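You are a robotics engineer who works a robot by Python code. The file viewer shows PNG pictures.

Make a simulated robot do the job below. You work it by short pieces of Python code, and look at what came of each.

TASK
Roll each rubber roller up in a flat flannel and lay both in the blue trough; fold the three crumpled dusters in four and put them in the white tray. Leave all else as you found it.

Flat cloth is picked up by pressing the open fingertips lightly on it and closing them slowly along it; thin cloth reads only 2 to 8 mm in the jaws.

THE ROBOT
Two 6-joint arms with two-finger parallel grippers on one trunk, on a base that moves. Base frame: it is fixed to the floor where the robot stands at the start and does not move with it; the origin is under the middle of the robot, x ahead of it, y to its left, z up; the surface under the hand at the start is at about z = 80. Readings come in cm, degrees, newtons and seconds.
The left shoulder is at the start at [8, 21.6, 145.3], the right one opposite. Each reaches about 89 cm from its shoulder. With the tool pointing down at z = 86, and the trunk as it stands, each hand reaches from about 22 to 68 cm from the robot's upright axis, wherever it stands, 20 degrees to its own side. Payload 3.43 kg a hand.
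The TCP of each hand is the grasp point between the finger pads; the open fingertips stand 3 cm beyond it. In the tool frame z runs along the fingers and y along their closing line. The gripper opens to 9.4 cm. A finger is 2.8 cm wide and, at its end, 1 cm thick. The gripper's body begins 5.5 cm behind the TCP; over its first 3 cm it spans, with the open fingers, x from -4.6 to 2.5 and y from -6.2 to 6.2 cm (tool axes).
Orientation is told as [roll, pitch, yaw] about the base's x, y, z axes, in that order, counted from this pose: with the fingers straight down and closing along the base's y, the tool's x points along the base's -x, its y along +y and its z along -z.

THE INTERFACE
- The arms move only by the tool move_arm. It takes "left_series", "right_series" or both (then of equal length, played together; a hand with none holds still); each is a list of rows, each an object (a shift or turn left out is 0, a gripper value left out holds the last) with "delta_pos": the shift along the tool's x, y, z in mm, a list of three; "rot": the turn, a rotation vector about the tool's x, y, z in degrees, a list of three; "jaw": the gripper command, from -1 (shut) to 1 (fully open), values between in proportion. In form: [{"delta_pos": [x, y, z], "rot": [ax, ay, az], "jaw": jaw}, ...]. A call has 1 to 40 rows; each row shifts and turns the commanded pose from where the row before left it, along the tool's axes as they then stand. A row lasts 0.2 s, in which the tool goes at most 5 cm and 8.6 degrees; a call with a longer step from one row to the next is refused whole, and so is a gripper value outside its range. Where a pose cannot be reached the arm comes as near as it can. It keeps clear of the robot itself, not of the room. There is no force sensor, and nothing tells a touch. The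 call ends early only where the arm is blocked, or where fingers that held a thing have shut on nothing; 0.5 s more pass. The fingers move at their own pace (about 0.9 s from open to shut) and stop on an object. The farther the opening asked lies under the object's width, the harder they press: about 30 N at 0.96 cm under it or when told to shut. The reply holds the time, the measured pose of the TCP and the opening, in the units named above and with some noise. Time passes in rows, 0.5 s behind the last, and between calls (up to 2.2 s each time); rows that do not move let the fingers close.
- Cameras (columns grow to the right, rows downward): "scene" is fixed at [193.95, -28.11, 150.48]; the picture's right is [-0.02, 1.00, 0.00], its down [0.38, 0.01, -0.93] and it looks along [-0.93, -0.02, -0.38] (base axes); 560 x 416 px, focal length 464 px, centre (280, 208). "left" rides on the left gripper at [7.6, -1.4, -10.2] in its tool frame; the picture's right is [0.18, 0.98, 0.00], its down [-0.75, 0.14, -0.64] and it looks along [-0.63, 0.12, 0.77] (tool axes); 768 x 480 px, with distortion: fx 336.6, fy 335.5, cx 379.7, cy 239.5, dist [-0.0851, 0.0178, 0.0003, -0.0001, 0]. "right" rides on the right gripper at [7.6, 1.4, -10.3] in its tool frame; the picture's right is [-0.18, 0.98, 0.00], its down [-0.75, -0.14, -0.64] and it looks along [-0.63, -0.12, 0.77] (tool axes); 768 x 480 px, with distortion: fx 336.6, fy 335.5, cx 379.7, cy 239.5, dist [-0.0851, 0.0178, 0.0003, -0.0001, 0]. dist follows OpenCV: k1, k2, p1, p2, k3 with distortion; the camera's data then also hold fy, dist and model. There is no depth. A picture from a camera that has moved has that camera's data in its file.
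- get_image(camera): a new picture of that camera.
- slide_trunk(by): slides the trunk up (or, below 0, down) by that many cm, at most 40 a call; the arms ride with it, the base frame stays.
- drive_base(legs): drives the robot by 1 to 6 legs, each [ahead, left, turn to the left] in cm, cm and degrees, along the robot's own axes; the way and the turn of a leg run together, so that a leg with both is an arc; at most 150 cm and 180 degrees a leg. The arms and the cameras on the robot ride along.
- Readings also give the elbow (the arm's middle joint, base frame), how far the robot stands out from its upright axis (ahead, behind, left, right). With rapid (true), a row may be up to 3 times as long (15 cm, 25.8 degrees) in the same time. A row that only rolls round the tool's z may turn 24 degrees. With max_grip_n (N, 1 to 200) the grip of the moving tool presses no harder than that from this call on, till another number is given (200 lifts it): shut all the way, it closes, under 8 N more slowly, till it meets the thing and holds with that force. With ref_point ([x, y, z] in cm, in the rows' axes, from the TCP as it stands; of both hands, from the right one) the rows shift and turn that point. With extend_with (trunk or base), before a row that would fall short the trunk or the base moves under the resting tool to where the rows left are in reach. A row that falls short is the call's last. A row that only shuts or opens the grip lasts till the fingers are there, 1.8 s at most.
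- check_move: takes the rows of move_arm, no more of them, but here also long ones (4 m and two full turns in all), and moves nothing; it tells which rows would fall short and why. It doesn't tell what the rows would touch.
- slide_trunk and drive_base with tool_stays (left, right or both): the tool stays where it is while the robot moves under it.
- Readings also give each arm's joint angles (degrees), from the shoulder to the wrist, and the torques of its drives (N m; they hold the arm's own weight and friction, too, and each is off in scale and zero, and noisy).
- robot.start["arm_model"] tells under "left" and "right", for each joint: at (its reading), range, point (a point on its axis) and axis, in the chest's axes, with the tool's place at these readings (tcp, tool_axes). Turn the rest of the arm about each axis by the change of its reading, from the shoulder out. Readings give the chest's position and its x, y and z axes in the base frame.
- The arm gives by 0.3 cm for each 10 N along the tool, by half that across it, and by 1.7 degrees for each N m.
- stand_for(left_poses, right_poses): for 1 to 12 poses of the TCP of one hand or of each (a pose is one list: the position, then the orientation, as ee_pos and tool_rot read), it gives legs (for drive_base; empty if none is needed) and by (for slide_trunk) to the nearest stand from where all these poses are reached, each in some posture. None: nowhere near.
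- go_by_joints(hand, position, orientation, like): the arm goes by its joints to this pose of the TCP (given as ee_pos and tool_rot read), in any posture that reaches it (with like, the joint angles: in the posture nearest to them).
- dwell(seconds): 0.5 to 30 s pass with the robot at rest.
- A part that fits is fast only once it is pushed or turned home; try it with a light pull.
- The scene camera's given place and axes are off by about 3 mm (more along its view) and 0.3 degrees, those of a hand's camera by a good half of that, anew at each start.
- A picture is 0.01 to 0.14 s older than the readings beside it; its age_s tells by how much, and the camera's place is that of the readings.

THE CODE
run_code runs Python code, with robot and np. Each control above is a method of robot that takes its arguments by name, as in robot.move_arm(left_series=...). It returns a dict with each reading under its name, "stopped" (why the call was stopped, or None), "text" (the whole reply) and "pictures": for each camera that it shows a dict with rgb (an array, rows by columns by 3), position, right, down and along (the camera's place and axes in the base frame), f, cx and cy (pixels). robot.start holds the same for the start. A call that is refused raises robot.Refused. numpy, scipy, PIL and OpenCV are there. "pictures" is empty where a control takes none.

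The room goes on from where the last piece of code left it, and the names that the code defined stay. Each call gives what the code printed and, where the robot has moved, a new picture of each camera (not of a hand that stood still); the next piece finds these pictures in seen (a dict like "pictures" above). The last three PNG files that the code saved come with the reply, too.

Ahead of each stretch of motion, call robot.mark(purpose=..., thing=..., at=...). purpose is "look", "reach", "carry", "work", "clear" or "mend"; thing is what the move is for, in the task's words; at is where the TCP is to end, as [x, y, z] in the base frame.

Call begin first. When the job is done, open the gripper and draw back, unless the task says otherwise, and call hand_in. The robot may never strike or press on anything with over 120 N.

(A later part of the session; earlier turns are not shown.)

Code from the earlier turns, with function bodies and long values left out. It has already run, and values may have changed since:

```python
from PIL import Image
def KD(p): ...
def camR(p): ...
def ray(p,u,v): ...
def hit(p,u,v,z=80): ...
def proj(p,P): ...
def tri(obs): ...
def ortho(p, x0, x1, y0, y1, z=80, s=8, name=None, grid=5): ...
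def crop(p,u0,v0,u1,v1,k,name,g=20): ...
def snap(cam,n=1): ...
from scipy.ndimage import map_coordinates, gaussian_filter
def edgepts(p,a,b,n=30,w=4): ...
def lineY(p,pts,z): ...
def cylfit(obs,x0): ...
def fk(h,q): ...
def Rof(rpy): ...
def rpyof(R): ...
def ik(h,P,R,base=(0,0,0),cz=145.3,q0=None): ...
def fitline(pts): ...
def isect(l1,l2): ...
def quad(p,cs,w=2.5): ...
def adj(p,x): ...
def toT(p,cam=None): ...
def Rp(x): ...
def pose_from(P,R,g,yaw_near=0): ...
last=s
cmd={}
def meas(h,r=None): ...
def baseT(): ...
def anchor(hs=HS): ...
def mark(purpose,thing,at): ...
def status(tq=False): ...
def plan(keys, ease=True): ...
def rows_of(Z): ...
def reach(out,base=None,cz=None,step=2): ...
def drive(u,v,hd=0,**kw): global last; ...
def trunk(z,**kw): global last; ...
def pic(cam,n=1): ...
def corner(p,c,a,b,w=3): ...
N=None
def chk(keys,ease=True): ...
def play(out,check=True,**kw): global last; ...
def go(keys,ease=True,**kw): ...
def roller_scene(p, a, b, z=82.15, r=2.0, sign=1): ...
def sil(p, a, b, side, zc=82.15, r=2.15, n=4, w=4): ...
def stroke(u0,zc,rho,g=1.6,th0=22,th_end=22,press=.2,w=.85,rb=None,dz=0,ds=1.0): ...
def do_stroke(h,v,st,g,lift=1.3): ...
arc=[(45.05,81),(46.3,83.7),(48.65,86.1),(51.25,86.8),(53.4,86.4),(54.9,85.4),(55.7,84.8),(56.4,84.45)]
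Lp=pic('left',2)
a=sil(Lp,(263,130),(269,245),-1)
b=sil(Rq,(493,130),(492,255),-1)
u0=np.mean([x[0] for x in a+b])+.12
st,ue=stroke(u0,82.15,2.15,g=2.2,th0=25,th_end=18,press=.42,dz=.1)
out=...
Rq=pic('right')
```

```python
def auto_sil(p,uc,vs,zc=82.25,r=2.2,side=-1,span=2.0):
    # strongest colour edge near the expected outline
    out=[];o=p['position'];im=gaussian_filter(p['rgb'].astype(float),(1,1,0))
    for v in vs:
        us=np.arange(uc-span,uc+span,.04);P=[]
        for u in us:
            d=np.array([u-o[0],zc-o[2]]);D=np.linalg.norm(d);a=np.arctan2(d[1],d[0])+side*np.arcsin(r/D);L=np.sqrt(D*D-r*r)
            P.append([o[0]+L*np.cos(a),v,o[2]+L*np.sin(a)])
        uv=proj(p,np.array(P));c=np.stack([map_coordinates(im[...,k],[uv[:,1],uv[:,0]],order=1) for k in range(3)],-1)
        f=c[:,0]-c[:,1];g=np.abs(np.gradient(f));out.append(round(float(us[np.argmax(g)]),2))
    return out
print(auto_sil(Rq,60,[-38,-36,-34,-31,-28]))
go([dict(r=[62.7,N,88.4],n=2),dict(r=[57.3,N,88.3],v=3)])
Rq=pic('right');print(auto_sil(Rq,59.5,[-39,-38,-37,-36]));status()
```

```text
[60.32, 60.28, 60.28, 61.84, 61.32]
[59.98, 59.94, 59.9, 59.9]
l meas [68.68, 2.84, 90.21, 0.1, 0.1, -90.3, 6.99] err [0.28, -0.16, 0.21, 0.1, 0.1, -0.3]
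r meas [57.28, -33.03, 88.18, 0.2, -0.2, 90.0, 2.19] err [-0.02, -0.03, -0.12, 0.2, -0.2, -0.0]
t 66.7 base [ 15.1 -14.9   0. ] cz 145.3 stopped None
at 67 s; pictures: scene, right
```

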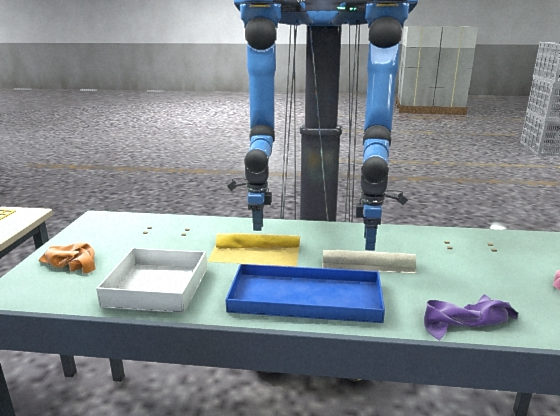

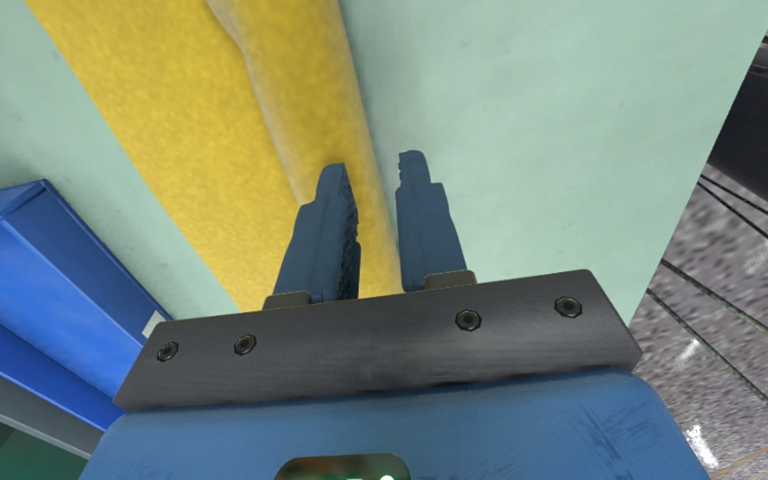

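```python
def stroke_and_back(h,v,st,g,unext=None):
    k=h[0];Z=plan([{k:[st[0][0],v,st[0][1],N,N,N,g],'n':2}])[h]
    ex=np.tile(Z[-1],(len(st)-1,1));ex[:,[0,2]]=st[1:];Z=np.vstack([Z,ex])
    if unext is not None:
        e=Z[-1];ex=np.tile(e,(6,1));ex[:,0]=[e[0],e[0],e[0]-.2,e[0]*.7+unext*.3,e[0]*.25+unext*.75,unext];ex[:,2]=[e[2],e[2]+.5,88.3,88.5,88.5,88.3];Z=np.vstack([Z,ex])
    play({h:Z})
st,ue=stroke(60.0,82.25,2.2,g=2.2,th0=25,th_end=18,press=.42,dz=0);print(ue)
mark('work','roll the black roller up in the yellow flannel',[st[-1][0],-33,st[-1][1]])
stroke_and_back('right',-33,st,2.2,ue-2.9)
Rq=pic('right');print(auto_sil(Rq,ue-.5,[-39,-38,-37,-36]));status()
crop(pic('scene',3),195,190,435,290,6,'a.png')
```

```text
65.52639526490508
[65.63, 65.59, 65.59, 65.55]
l meas [68.65, 2.83, 90.22, 0.1, -0.0, -90.3, 6.99] err [0.25, -0.17, 0.22, 0.1, -0.0, -0.3]
r meas [62.54, -33.13, 88.15, 0.2, -0.2, 90.1, 2.19] err [-0.09, -0.13, -0.15, 0.2, -0.2, 0.1]
t 71.6 base [ 15.1 -14.9   0. ] cz 145.3 stopped None
at 72 s; pictures: scene, right, a.png
```

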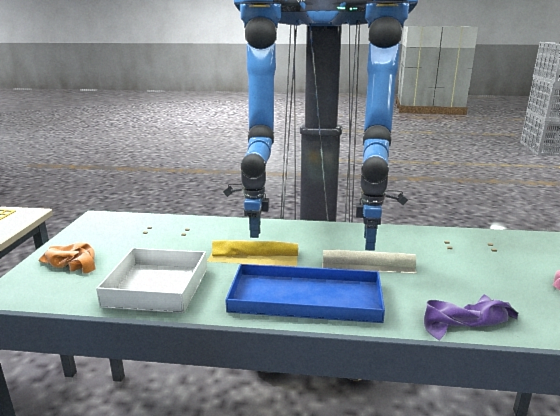

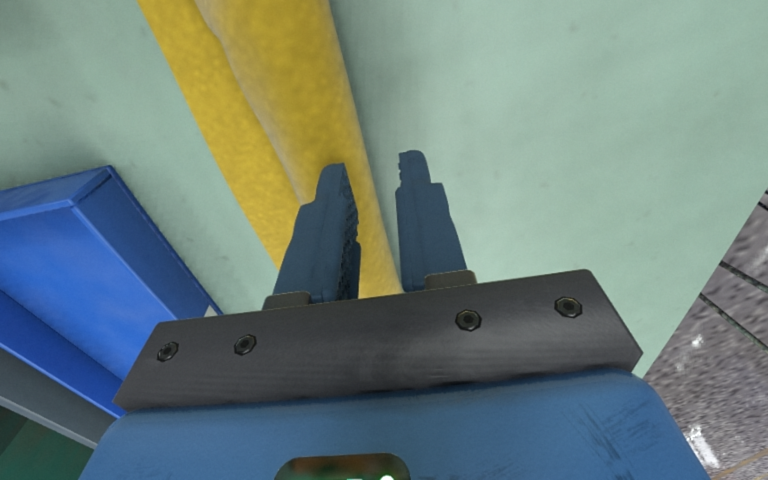

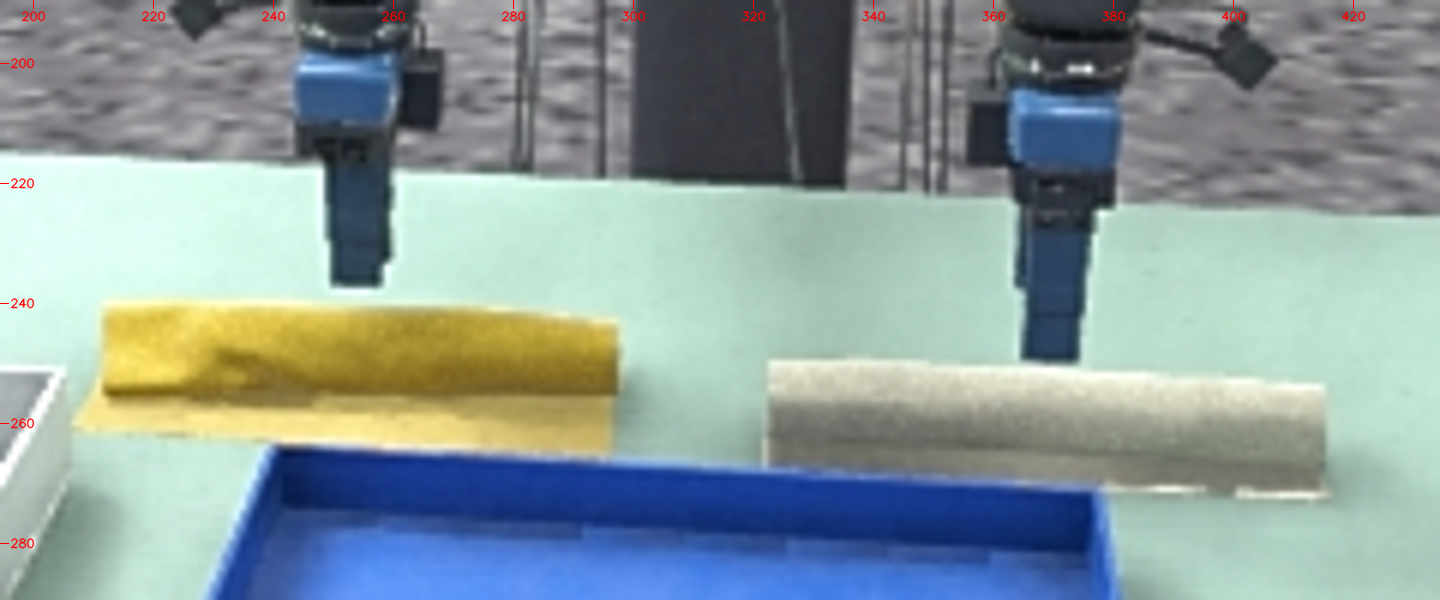

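```python
st,ue=stroke(65.6,82.3,2.25,g=1.4,th0=25,th_end=8,press=.42,dz=0);print(ue)
mark('work','roll the black roller up in the yellow flannel',[st[-1][0],-33,st[-1][1]])
stroke_and_back('right',-33,st,1.4,ue-3.2)
Rq=pic('right');Lp=pic('left');print(auto_sil(Rq,ue-.5,[-39,-38,-37,-36],82.3,2.25),auto_sil(Lp,68.5,[9,7,5,3,0],82.3,2.25),sil(Lp,(452,5),(392,220),1,82.3,2.25));status()
crop(pic('scene',3),195,190,435,290,6,'a.png')
```

```text
69.921323795169
[69.66, 69.66, 69.62, 69.62] [67.26, 68.5, 68.5, 68.58, 68.54] [(68.53, 9.2), (68.5, 6.4), (68.32, 3.1), (68.35, -1.0)]
l meas [68.63, 2.83, 90.24, 0.1, -0.0, -90.3, 6.99] err [0.23, -0.17, 0.24, 0.1, -0.0, -0.3]
r meas [66.61, -33.1, 88.19, 0.2, -0.2, 90.1, 1.38] err [-0.11, -0.1, -0.11, 0.2, -0.2, 0.1]
t 75.9 base [ 15.1 -14.9   0. ] cz 145.3 stopped None
at 76 s; pictures: scene, right, a.png
```

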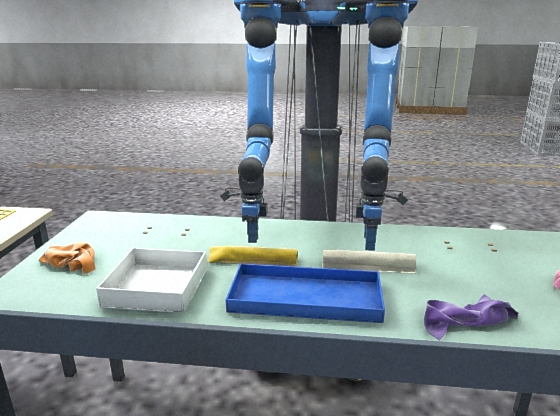

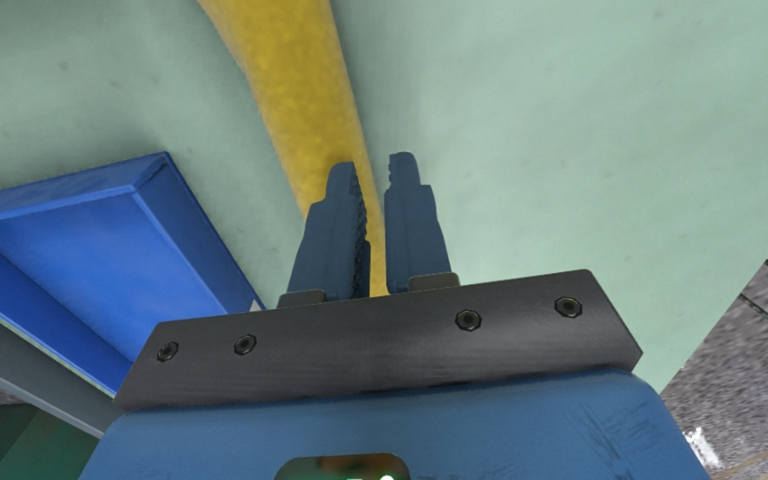

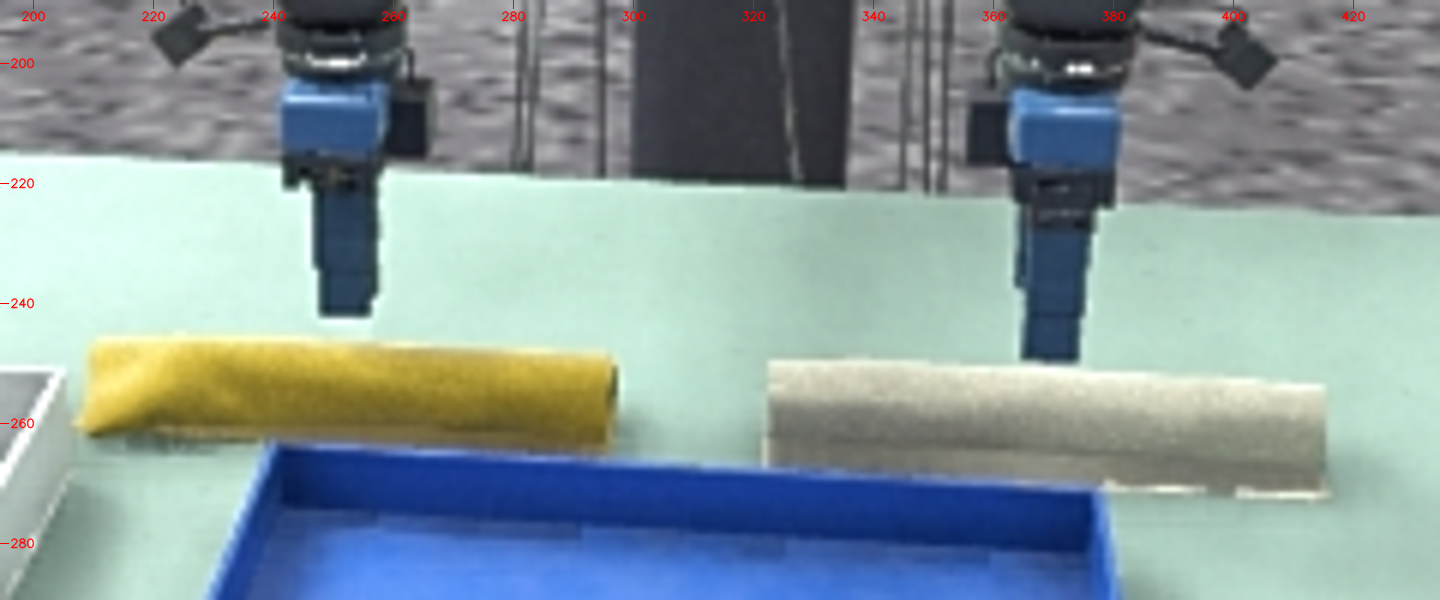

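```python
anchor(['left']);cmd['left'][3:5]=0
sl,ul=stroke(68.47,82.3,2.25,g=2.1,th0=25,th_end=18,press=.42,dz=0.05);sr,ur=stroke(69.65,82.3,2.25,g=1.4,th0=25,th_end=8,press=.42,dz=0.05);print(ul,ur,len(sl),len(sr))
def resamp(st,n):
    st=np.array(st);t=np.linspace(0,len(st)-1,n);return np.stack([np.interp(t,np.arange(len(st)),st[:,i]) for i in range(2)],1)
sr=resamp(sr,len(sl));sl=np.array(sl)
mark('work','roll both rollers past their seams',[sl[-1][0],3,sl[-1][1]])
out=plan([dict(l=[sl[0][0]+.3,3,88.4,0,0,-90,2.1],r=[sr[0][0],-33,88.1,0,0,90,1.4],n=4),dict(l=[sl[0][0],3,sl[0][1]],r=[sr[0][0],-33,sr[0][1]],n=2)])
for h,st,ue in(('left',sl,ul),('right',sr,ur)):
    Z=out[h];ex=np.tile(Z[-1],(len(st)-1,1));ex[:,[0,2]]=st[1:];Z=np.vstack([Z,ex]);e=Z[-1]
    ex=np.tile(e,(7,1));ex[:,0]=[e[0],e[0],e[0],e[0]-.3,e[0]*.5+ue*.5,ue+.2,ue];ex[:,2]=[e[2],e[2],e[2]+.5,88.2,88.6,88.6,88.5];ex[:,6]=[e[6]]*3+[3,4.5,6,7];out[h]=np.vstack([Z,ex])
play(out);status()
Rq=pic('right');Lp=pic('left');print(auto_sil(Rq,ur-.5,[-39,-37,-35,-33,-30],82.3,2.25),auto_sil(Lp,ul-.5,[9,7,5,3,0],82.3,2.25))
crop(pic('scene',3),195,190,435,290,6,'a.png')
```

```text
73.91958343270946 73.97132379516901 14 12
l meas [73.88, 3.1, 88.54, 0.1, 0.1, -89.8, 6.97] err [-0.04, 0.1, 0.04, 0.1, 0.1, 0.2]
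r meas [73.9, -33.12, 88.43, 0.3, -0.1, 90.0, 7.02] err [-0.08, -0.12, -0.07, 0.3, -0.1, -0.0]
t 82.2 base [ 15.1 -14.9   0. ] cz 145.3 stopped None
[71.87, 71.55, 75.27, 72.23, 72.27] [73.94, 73.9, 73.94, 73.9, 73.98]
at 82 s; pictures: scene, right, left, a.png
```

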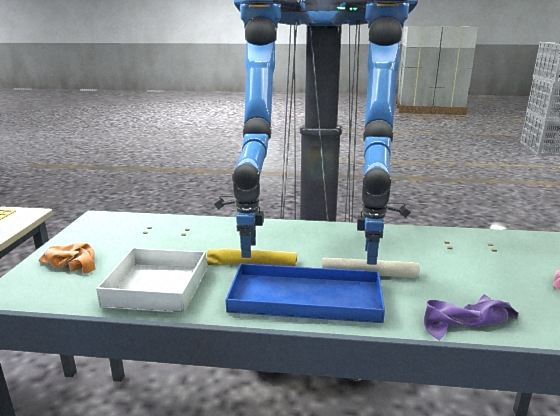

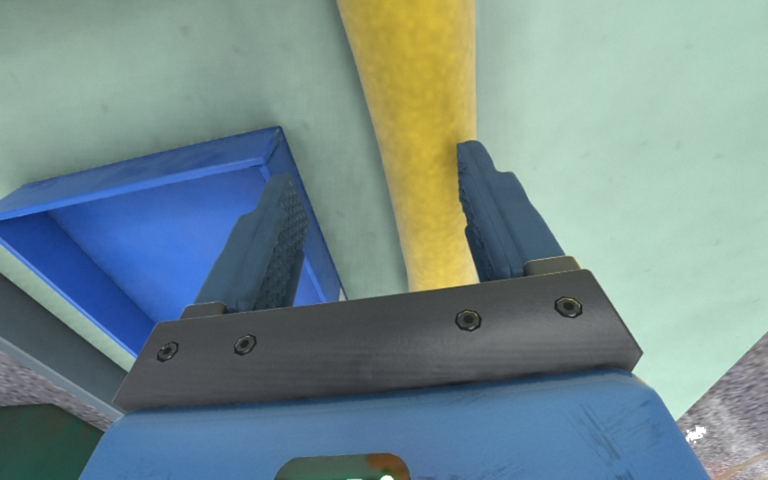

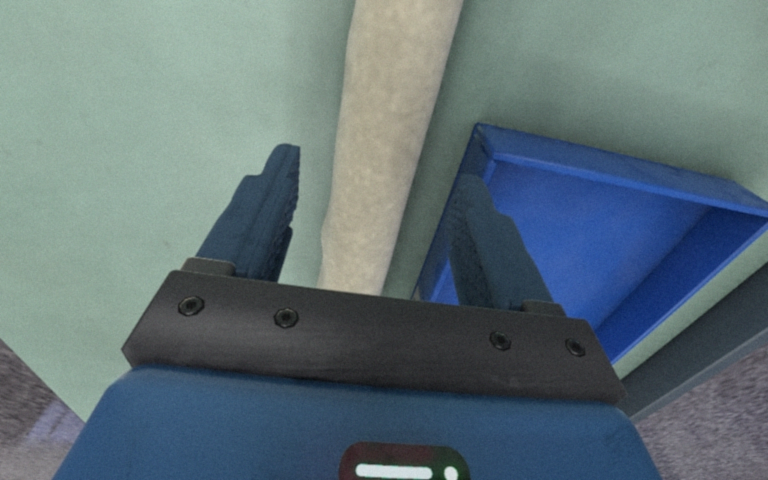

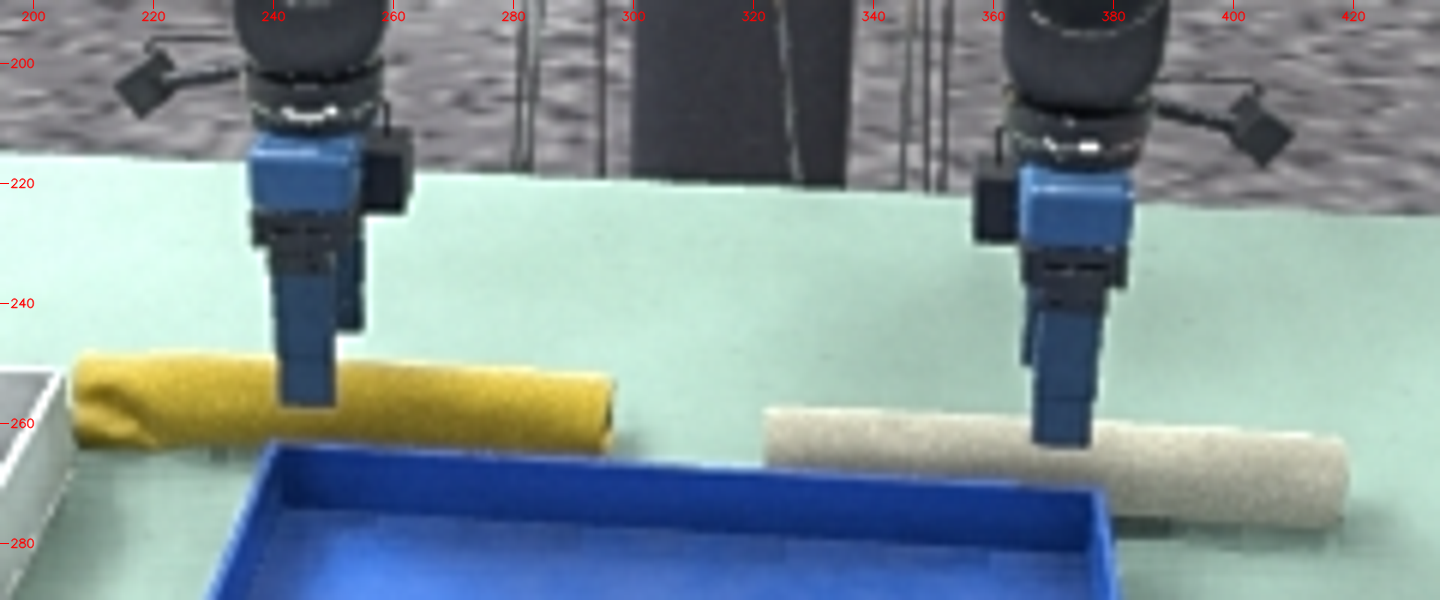

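```python
print(sil(Rq,(476,5),(477,135),-1,82.3,2.25),sil(Rq,(370,120),(409,285),1,82.3,2.25),sil(Lp,(460,5),(383,290),1,82.3,2.25))
def tcp_for(C,tu,tv,e=1.7,back=0):
    z=Rp([0,0,0,tu,tv,0])[:,2];return list(np.array(C,float)-(e+back)*z)
C=[73.9,3,82.3]
mark('reach','red roller in its cream flannel',tcp_for(C,0,-8))
go([dict(l=tcp_for(C,0,-8,back=2.5)+[0,-8,-90,6.6],r=[72.5,-33.5,90.5],n=2),dict(l=tcp_for(C,0,-8)+[N,N,N,6.4],r=[66,-35,93,0,0,70],n=3),dict(l=[N]*6+[4.8],r=[61,-37,94,0,0,55],n=2),dict(l=[N]*6+[3.3],r=[58,-38,94,0,0,45],n=3),dict(l=[N],n=1)])
status(True)
```

```text
[(71.2, -38.8), (71.23, -37.4), (71.25, -35.9), (71.27, -34.2)] [(71.75, -34.5), (71.67, -31.8), (71.59, -28.5), (71.53, -24.4)] [(73.82, 9.4), (73.85, 6.0), (73.82, 1.5), (73.9, -4.7)]
l meas [73.63, 3.07, 84.02, -0.07, -8.1, -89.79, 4.19] err [-0.03, 0.07, 0.04, -0.07, -0.1, 0.21] tq [-0.91, 8.72, 0.09, 9.75, 0.06, 0.36, 0.15]
r meas [57.86, -38.1, 93.87, 0.07, -0.35, 45.0, 7.02] err [-0.14, -0.1, -0.13, 0.07, -0.35, -0.0] tq [-0.77, 6.91, 0.28, 7.32, -0.07, 0.03, -0.15]
t 84.7 base [ 15.1 -14.9   0. ] cz 145.3 stopped None
at 85 s; pictures: scene, right, left
```

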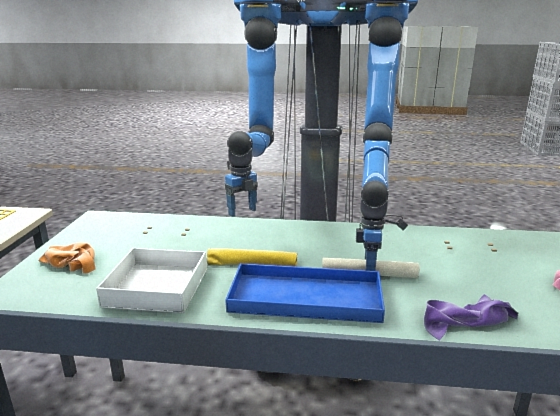

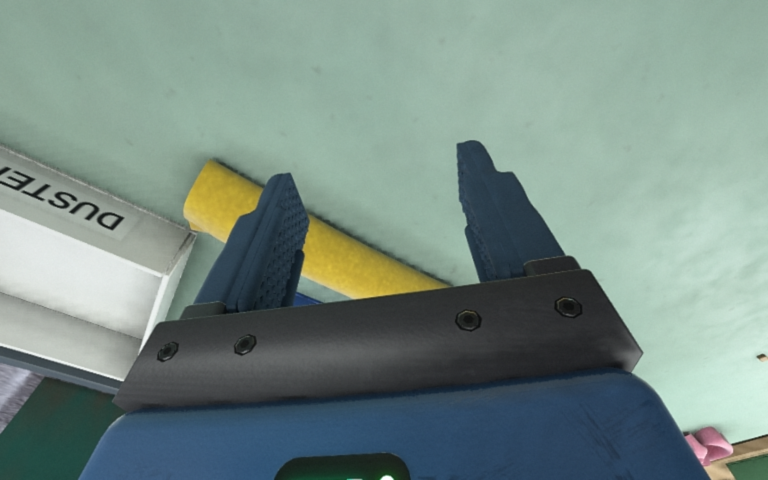

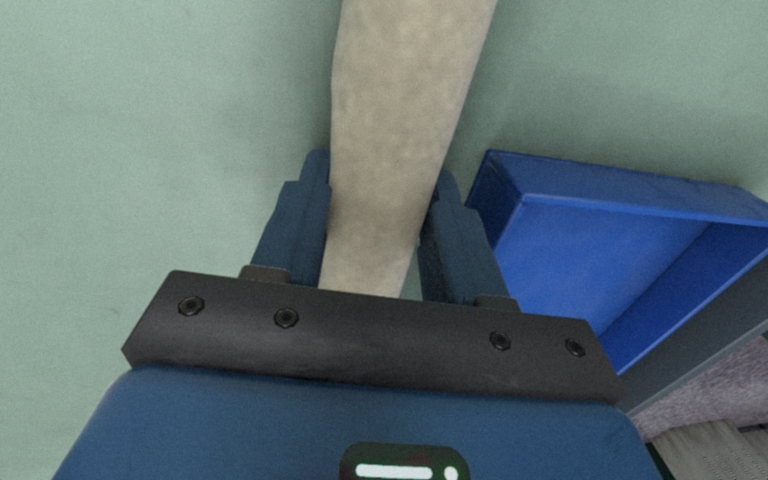

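```python
mark('carry','red roller in its flannel to the blue trough',tcp_for([92,-14.5,82.7],0,-8))
go([dict(l=[N,N,86],n=2),dict(l=[73.9,0,90.5],v=2)])
drive(15,-15,-48,tool_stays='left')
status(True);print(last['text'])
```

```text
l meas [74.0, 0.09, 90.54, 0.11, -7.8, -89.91, 4.19] err [0.0, 0.0, 0.0, 0.0, 0.0, 0.0] tq [-0.36, 5.68, 0.68, 12.03, 0.06, 0.58, 0.06]
r meas [26.44, -62.35, 93.87, -0.21, -0.29, -2.9, 7.02] err [0.0, 0.0, 0.0, 0.0, 0.0, 0.0] tq [-0.48, 7.58, 0.24, 7.46, -0.05, -0.03, -0.15]
t 94.9 base [ 15.1 -15.  -48. ] cz 145.3 stopped None
t: 94.9
left_ee_pos: [73.64, -7.26, 90.54]
left_tool_rot: [7.8, 0.1, -95.6]
left_finger_gap: 4.19
left_joint angles: [58.6, -0.3, 0.0, 100.3, 1.3, -92.2, -100.5]
left_joint torques: [-0.36, 5.68, 0.68, 12.03, 0.06, 0.58, 0.06]
left_elbow: [39.0, -9.8, 109.1]
right_ee_pos: [20.12, -64.67, 93.87]
right_tool_rot: [-0.2, -0.3, -8.6]
right_finger_gap: 7.02
right_joint angles: [2.8, -0.8, 0.0, 107.1, 0.1, -106.0, -47.8]
right_joint torques: [-0.48, 7.58, 0.24, 7.46, -0.05, -0.03, -0.15]
right_elbow: [2.6, -38.3, 109.0]
trunk travel left (down, up): [-78.5, 5.5]
robot x, y, heading: [13.68, -16.74, -53.9]
stands out: [48.0, 38.0, 59.0, 36.0]
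chest position: [13.5, -16.44, 145.31]
chest axes: [[0.5926, -0.8055, -0.0004], [0.8055, 0.5926, -0.0004], [0.0005, -0.0001, 1.0]]
at 95 s; pictures: scene, right, left
```

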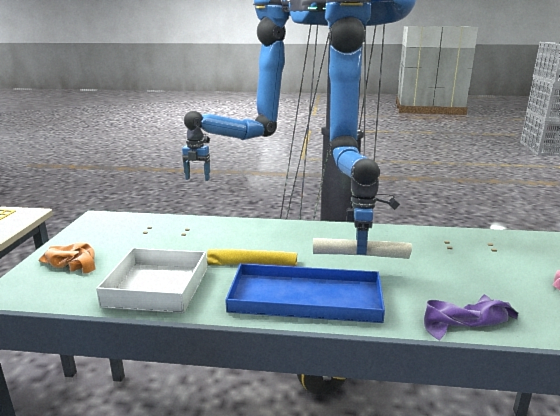

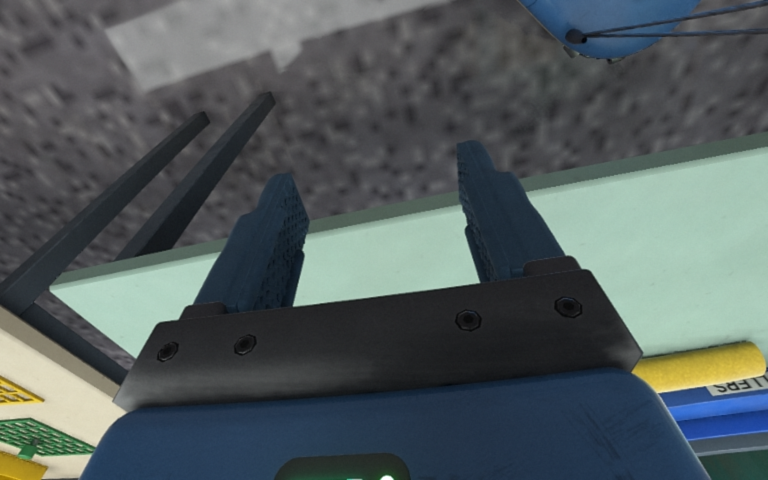

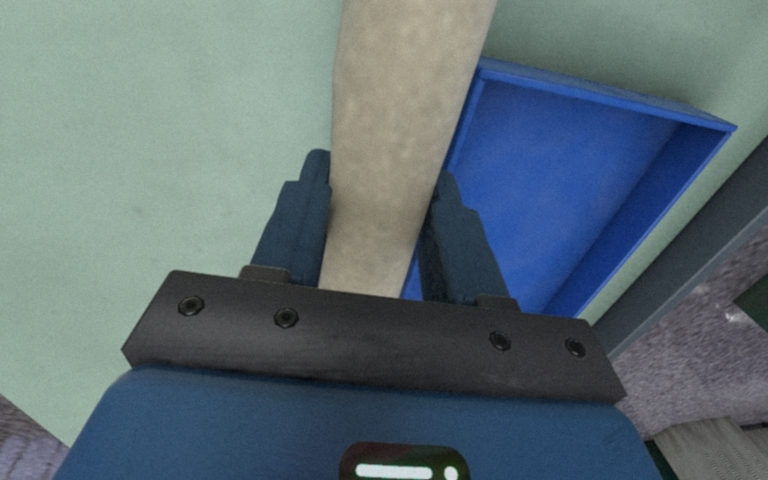

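```python
Lp=pic('left');print([hit(Lp,*q,84).round(1) for q in[(737,127),(728,133),(484,70)]],[hit(Lp,683,122,z).round(1) for z in(80.2,80.5,80.8)])
P=tcp_for([92.2,-14.8,82.3],0,-8)
go([dict(l=[P[0],P[1],89,0,-8,-90],v=3.5),dict(l=[P[0],P[1],P[2]+.6],v=1.5)])
status(True)
```

```text
[array([98.,  5., 84.]), array([97.7,  4.5, 84. ]), array([79.4,  4.9, 84. ])] [array([98.5,  3.8, 80.2]), array([98.1,  3.8, 80.5]), array([97.7,  3.9, 80.8])]
l meas [91.96, -14.81, 84.62, 0.11, -7.8, -89.91, 4.19] err [-0.01, -0.01, 0.04, 0.11, 0.2, 0.09] tq [-1.29, 12.94, 0.36, 10.53, -0.08, 0.6, 0.12]
r meas [26.44, -62.35, 93.87, -0.21, -0.29, -2.9, 7.02] err [0.0, 0.0, 0.0, 0.0, 0.0, 0.0] tq [-0.42, 7.63, 0.23, 7.54, -0.04, -0.04, -0.16]
t 97.6 base [ 15. -15. -48.] cz 145.3 stopped None
at 98 s; pictures: scene, left
```

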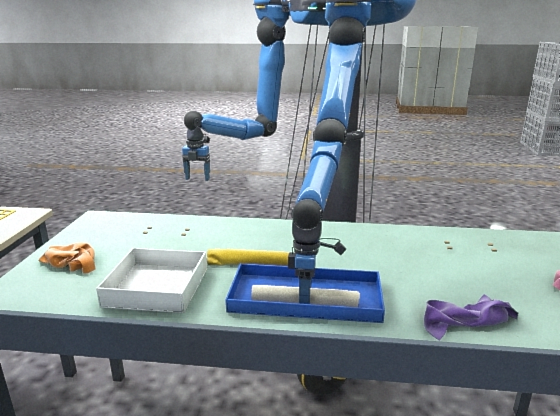

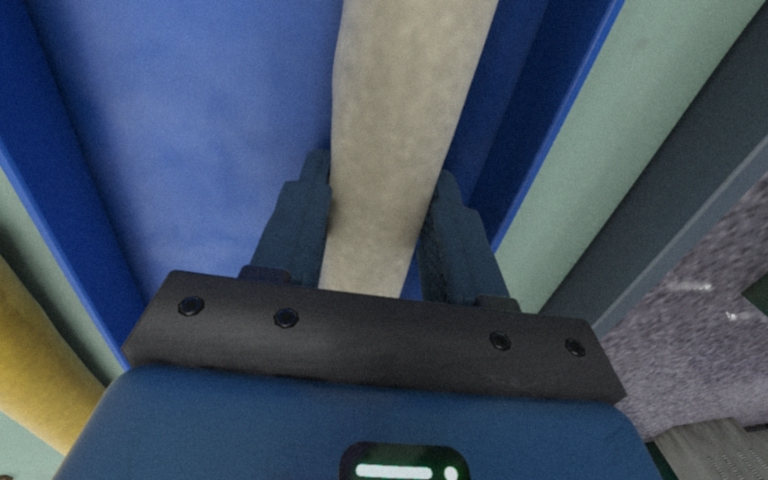

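```python
go([dict(l=[N,N,P[2]+.35],n=1)]);status(True)
mark('clear','red roller in the trough',[91,-14.8,90.5])
go([dict(l=[N]*6+[4.7],n=3),dict(l=[N]*6+[6.0],n=2),dict(l=[91.3,N,89.5,N,N,N,6.6],v=2),dict(l=[89,-16.5,91],n=1)])
status(True)
crop(pic('scene',3),195,230,435,330,6,'a.png')
```

```text
l meas [91.96, -14.82, 84.54, 0.11, -8.0, -89.91, 4.19] err [-0.01, -0.02, 0.21, 0.11, 0.0, 0.09] tq [-1.41, 11.8, 0.59, 8.79, 0.03, 0.44, 0.1]
r meas [26.42, -62.34, 93.87, -0.21, -0.29, -2.9, 7.02] err [-0.02, 0.01, 0.0, 0.0, 0.0, 0.0] tq [-0.35, 7.29, 0.29, 7.43, -0.01, 0.0, -0.15]
t 98.2 base [ 15.  -15.  -47.9] cz 145.3 stopped None
l meas [88.95, -16.51, 91.12, 0.11, -7.9, -89.91, 6.62] err [-0.05, -0.01, 0.12, 0.11, 0.1, 0.09] tq [-1.28, 10.06, 0.69, 10.23, 0.08, 0.31, 0.11]
r meas [26.42, -62.37, 93.86, -0.21, -0.29, -2.9, 7.02] err [-0.03, -0.02, -0.01, 0.0, 0.0, 0.0] tq [-0.28, 7.21, 0.33, 7.7, 0.01, -0.01, -0.17]
t 101.7 base [ 15.  -15.1 -47.9] cz 145.3 stopped None
at 102 s; pictures: scene, left, a.png
```

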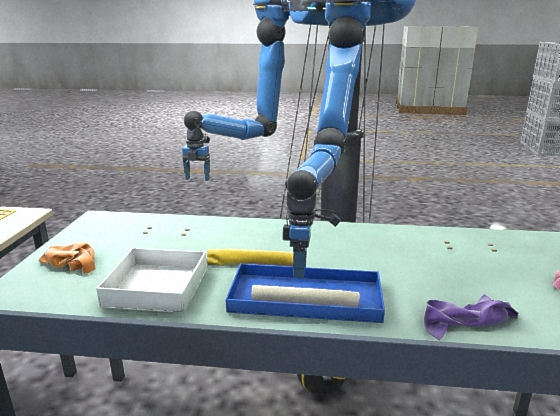

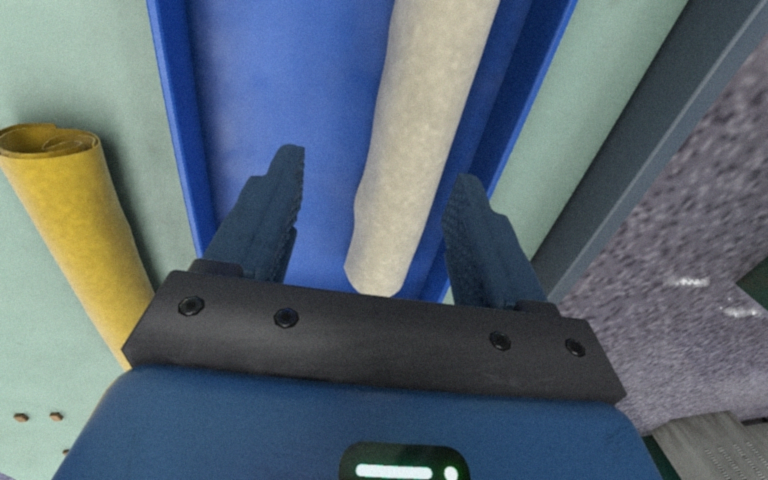

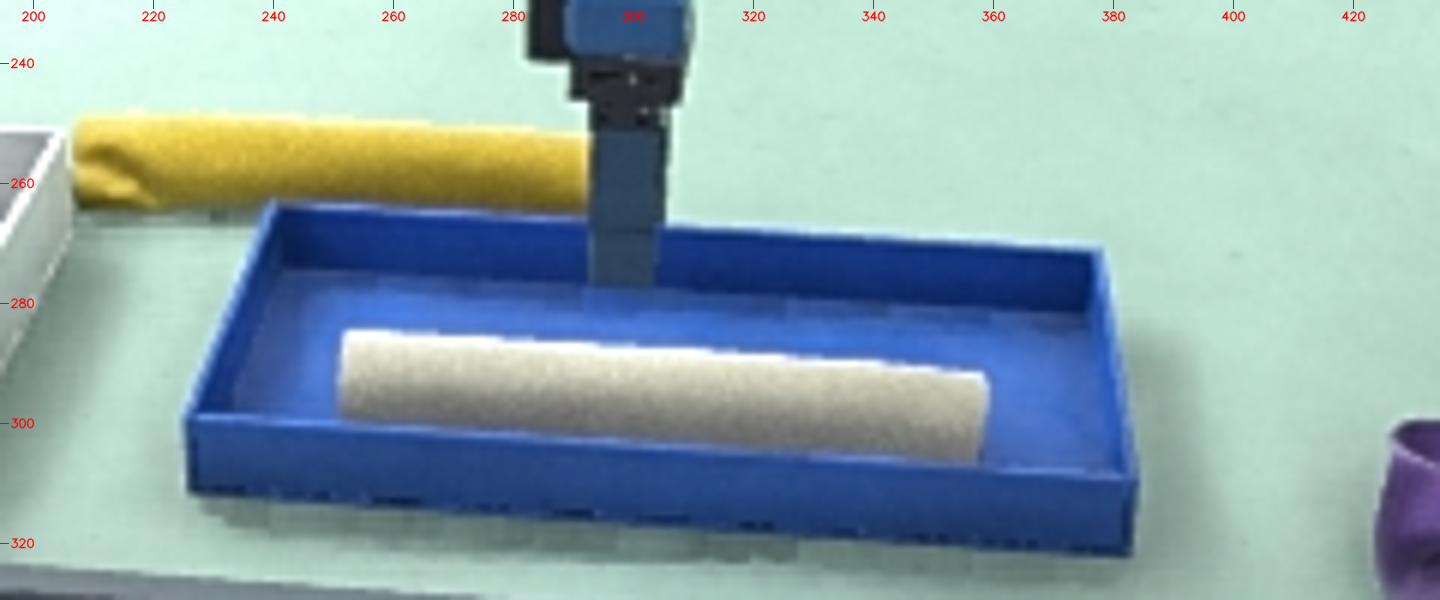

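```python
C=[71.45,-32.8,82.3]
mark('reach','black roller in its yellow flannel',tcp_for(C,0,-10))
go([dict(l=tcp_for(C,0,-10,back=5.5)+[0,-10,-90,7],v=4),dict(l=tcp_for(C,0,-10,e=1.8)+[N,N,N,6.6],v=2),dict(l=[N]*6+[4.8],n=2),dict(l=[N]*6+[3.3],n=3),dict(l=[N],n=1)])
status(True)
```

```text
l meas [71.12, -32.83, 84.1, -0.13, -9.8, -90.19, 4.19] err [-0.02, -0.03, 0.03, -0.13, 0.2, -0.19] tq [-0.53, 7.31, 0.15, 10.22, -0.09, 0.61, 0.11]
r meas [26.43, -62.35, 93.86, -0.21, -0.29, -2.9, 7.02] err [-0.01, -0.0, -0.01, 0.0, 0.0, 0.0] tq [-0.37, 7.51, 0.22, 7.61, -0.03, -0.04, -0.16]
t 105.8 base [ 15.  -15.  -47.9] cz 145.3 stopped None
at 106 s; pictures: scene, left
```

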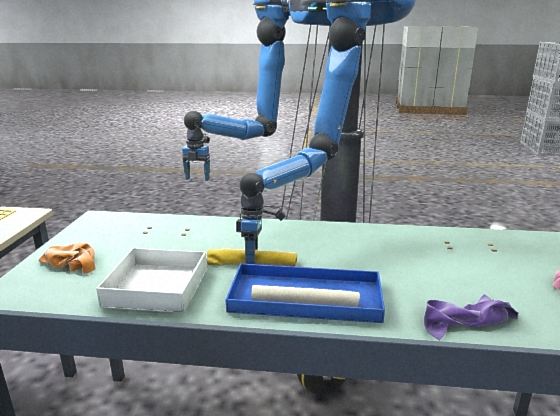

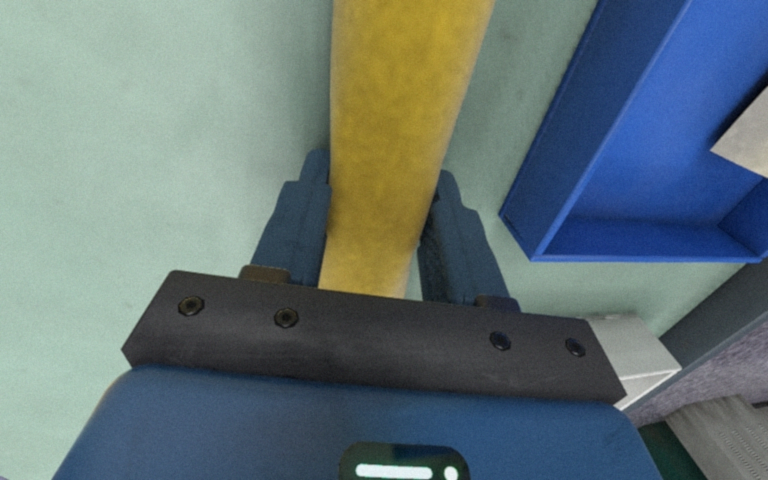

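```python
P=tcp_for([85.0,-14.8,82.85],0,0,e=1.8)
mark('carry','black roller in its flannel to the blue trough',P)
go([dict(l=[N,N,86.3],n=2),dict(l=[72.5,-29,91.5],v=2.5),dict(l=[86.4,-14.8,91,0,0,-90],v=3.5),dict(l=[86.4,-14.8,P[2]+2.3],v=2),dict(l=[85.1,-14.8,P[2]+.3],n=3),dict(l=[85.0,-14.8,P[2]-.12],n=1)])
status(True)
```

```text
l meas [85.04, -14.84, 84.65, -0.1, -0.0, -90.0, 4.19] err [0.04, -0.04, 0.12, -0.1, -0.0, 0.0] tq [-1.03, 9.85, 0.54, 9.87, 0.05, 0.11, 0.13]
r meas [26.45, -62.35, 93.87, -0.21, -0.29, -2.9, 7.02] err [0.01, 0.0, 0.0, 0.0, 0.0, 0.0] tq [-0.4, 7.31, 0.37, 7.37, -0.03, 0.02, -0.16]
t 109.8 base [ 15.  -15.  -47.9] cz 145.3 stopped None
at 110 s; pictures: scene, left
```

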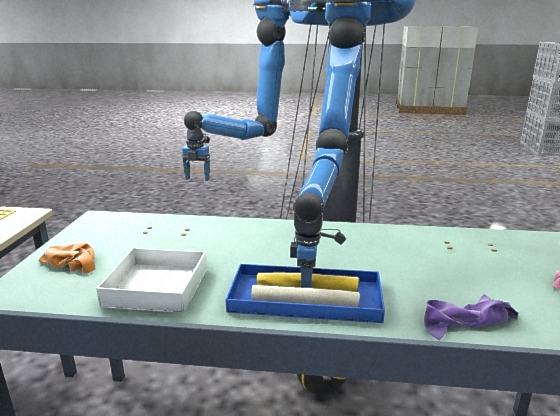

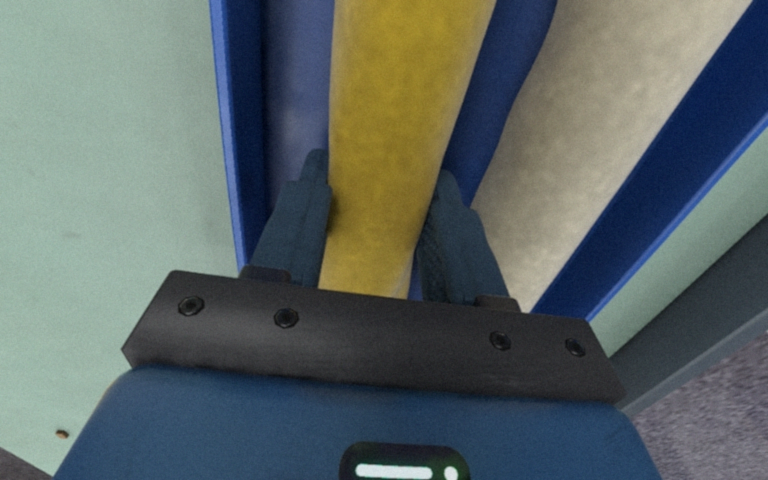

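```python
mark('clear','black roller in the trough',[82,-14.8,94])
go([dict(l=[N]*6+[4.7],n=3),dict(l=[N]*6+[5.6],n=2),dict(l=[85,N,89.5],v=2),dict(l=[82,-14.8,94,0,0,-85,6],v=3)])
status()
crop(pic('scene',3),195,230,435,330,6,'a.png')
Sp=pic('scene',8);a=crop(Sp,30,230,110,285,10,None,10);b=crop(Sp,415,285,525,340,10,None,10)
Image.fromarray(np.hstack([a,b])).save('b.png')
```

```text
l meas [81.94, -14.82, 94.01, -0.19, -0.12, -85.3, 5.97] err [-0.06, -0.02, 0.01, -0.19, -0.12, -0.3]
r meas [26.45, -62.35, 93.87, -0.21, -0.29, -2.9, 7.02] err [0.01, 0.0, 0.0, 0.0, 0.0, 0.0]
t 113.0 base [ 15.  -15.  -47.9] cz 145.3 stopped None
at 113 s; pictures: scene, left, a.png, b.png
```

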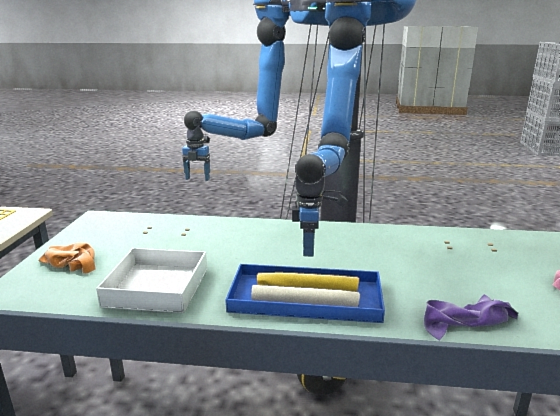

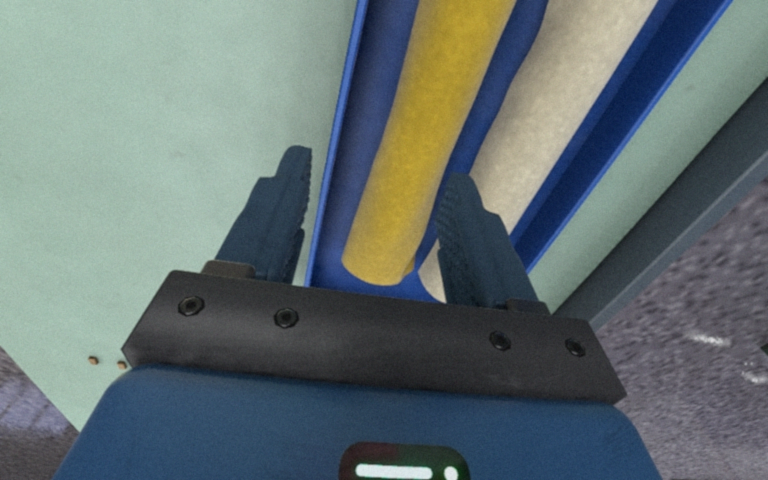

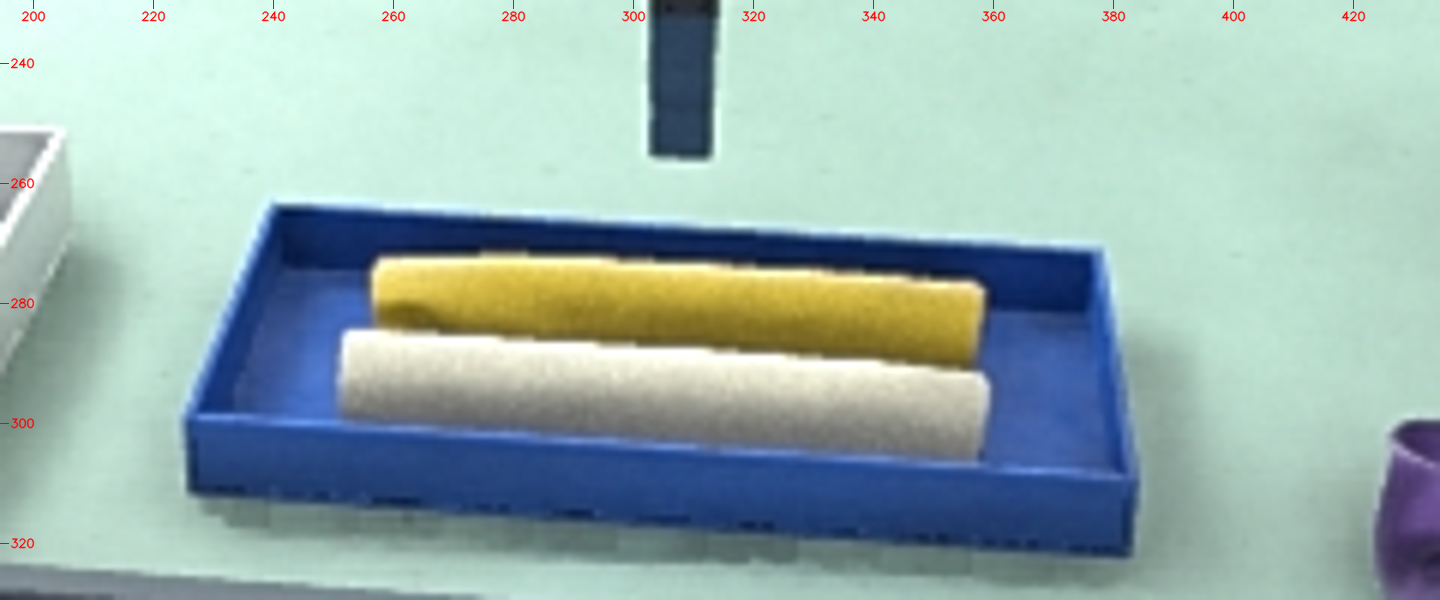

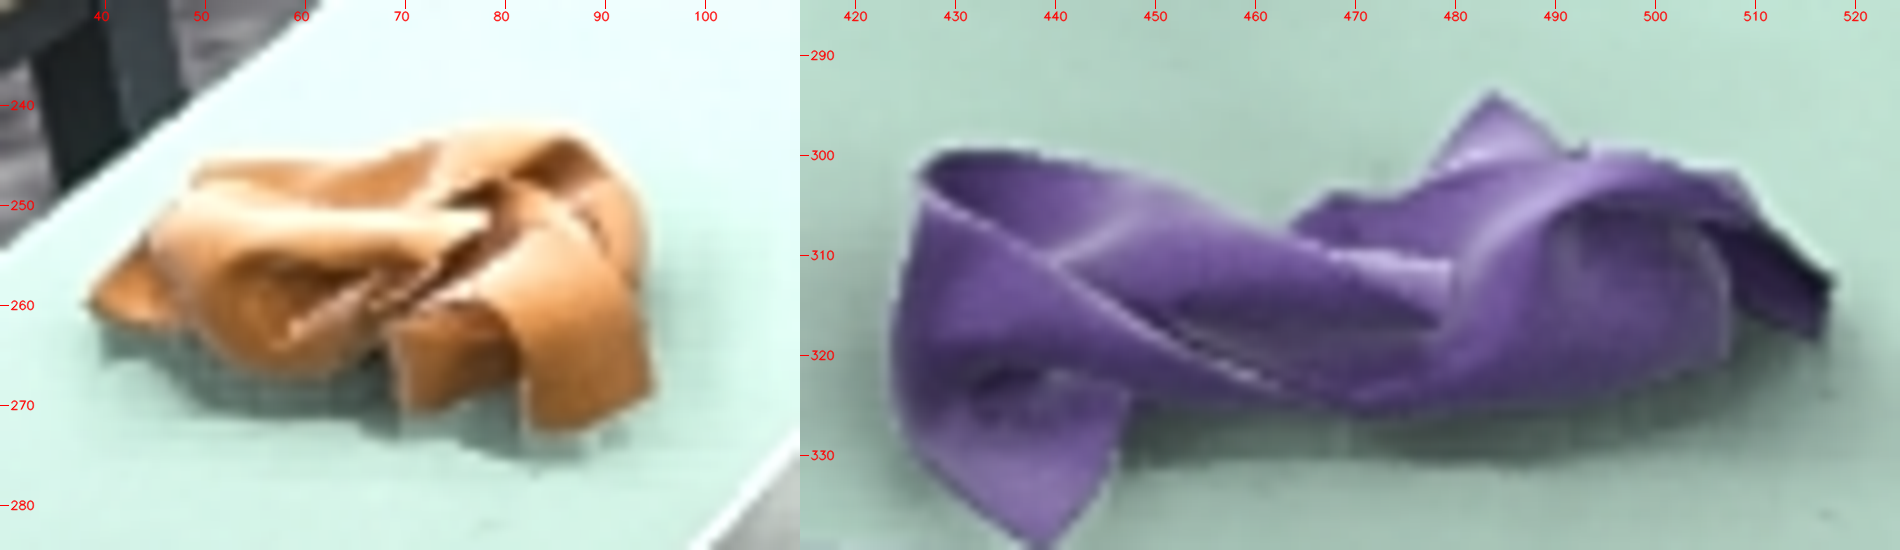

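```python
mark('reach','orange duster',[70,-88,95])
drive(14,-46,0)
status()
go([dict(r=[68,-87,97.5,0,-12,-15,6],l=[58,-18,96,0,0,-30,4],v=4.5)])
status()
Rq=pic('right',3);ortho(Rq,58,92,-108,-72,82,24,'a.png',2)
```

```text
l meas [58.69, 3.84, 94.06, -0.06, -0.08, -37.1, 5.97] err [0.0, 0.0, 0.0, 0.0, 0.0, 0.0]
r meas [56.6, -69.25, 93.93, -0.0, -0.42, 44.9, 7.02] err [0.0, 0.0, 0.0, 0.0, 0.0, 0.0]
t 115.7 base [ 13.8 -45.9  -0.1] cz 145.3 stopped None
l meas [58.07, -18.04, 96.01, -0.12, 0.19, -29.9, 3.97] err [0.07, -0.04, 0.01, -0.12, 0.19, 0.1]
r meas [68.09, -87.08, 97.44, -0.2, -11.66, -15.21, 5.97] err [0.09, -0.08, -0.06, -0.2, 0.34, -0.21]
t 118.0 base [ 14.  -45.9  -0.2] cz 145.3 stopped None
at 118 s; pictures: scene, right, left, a.png
```

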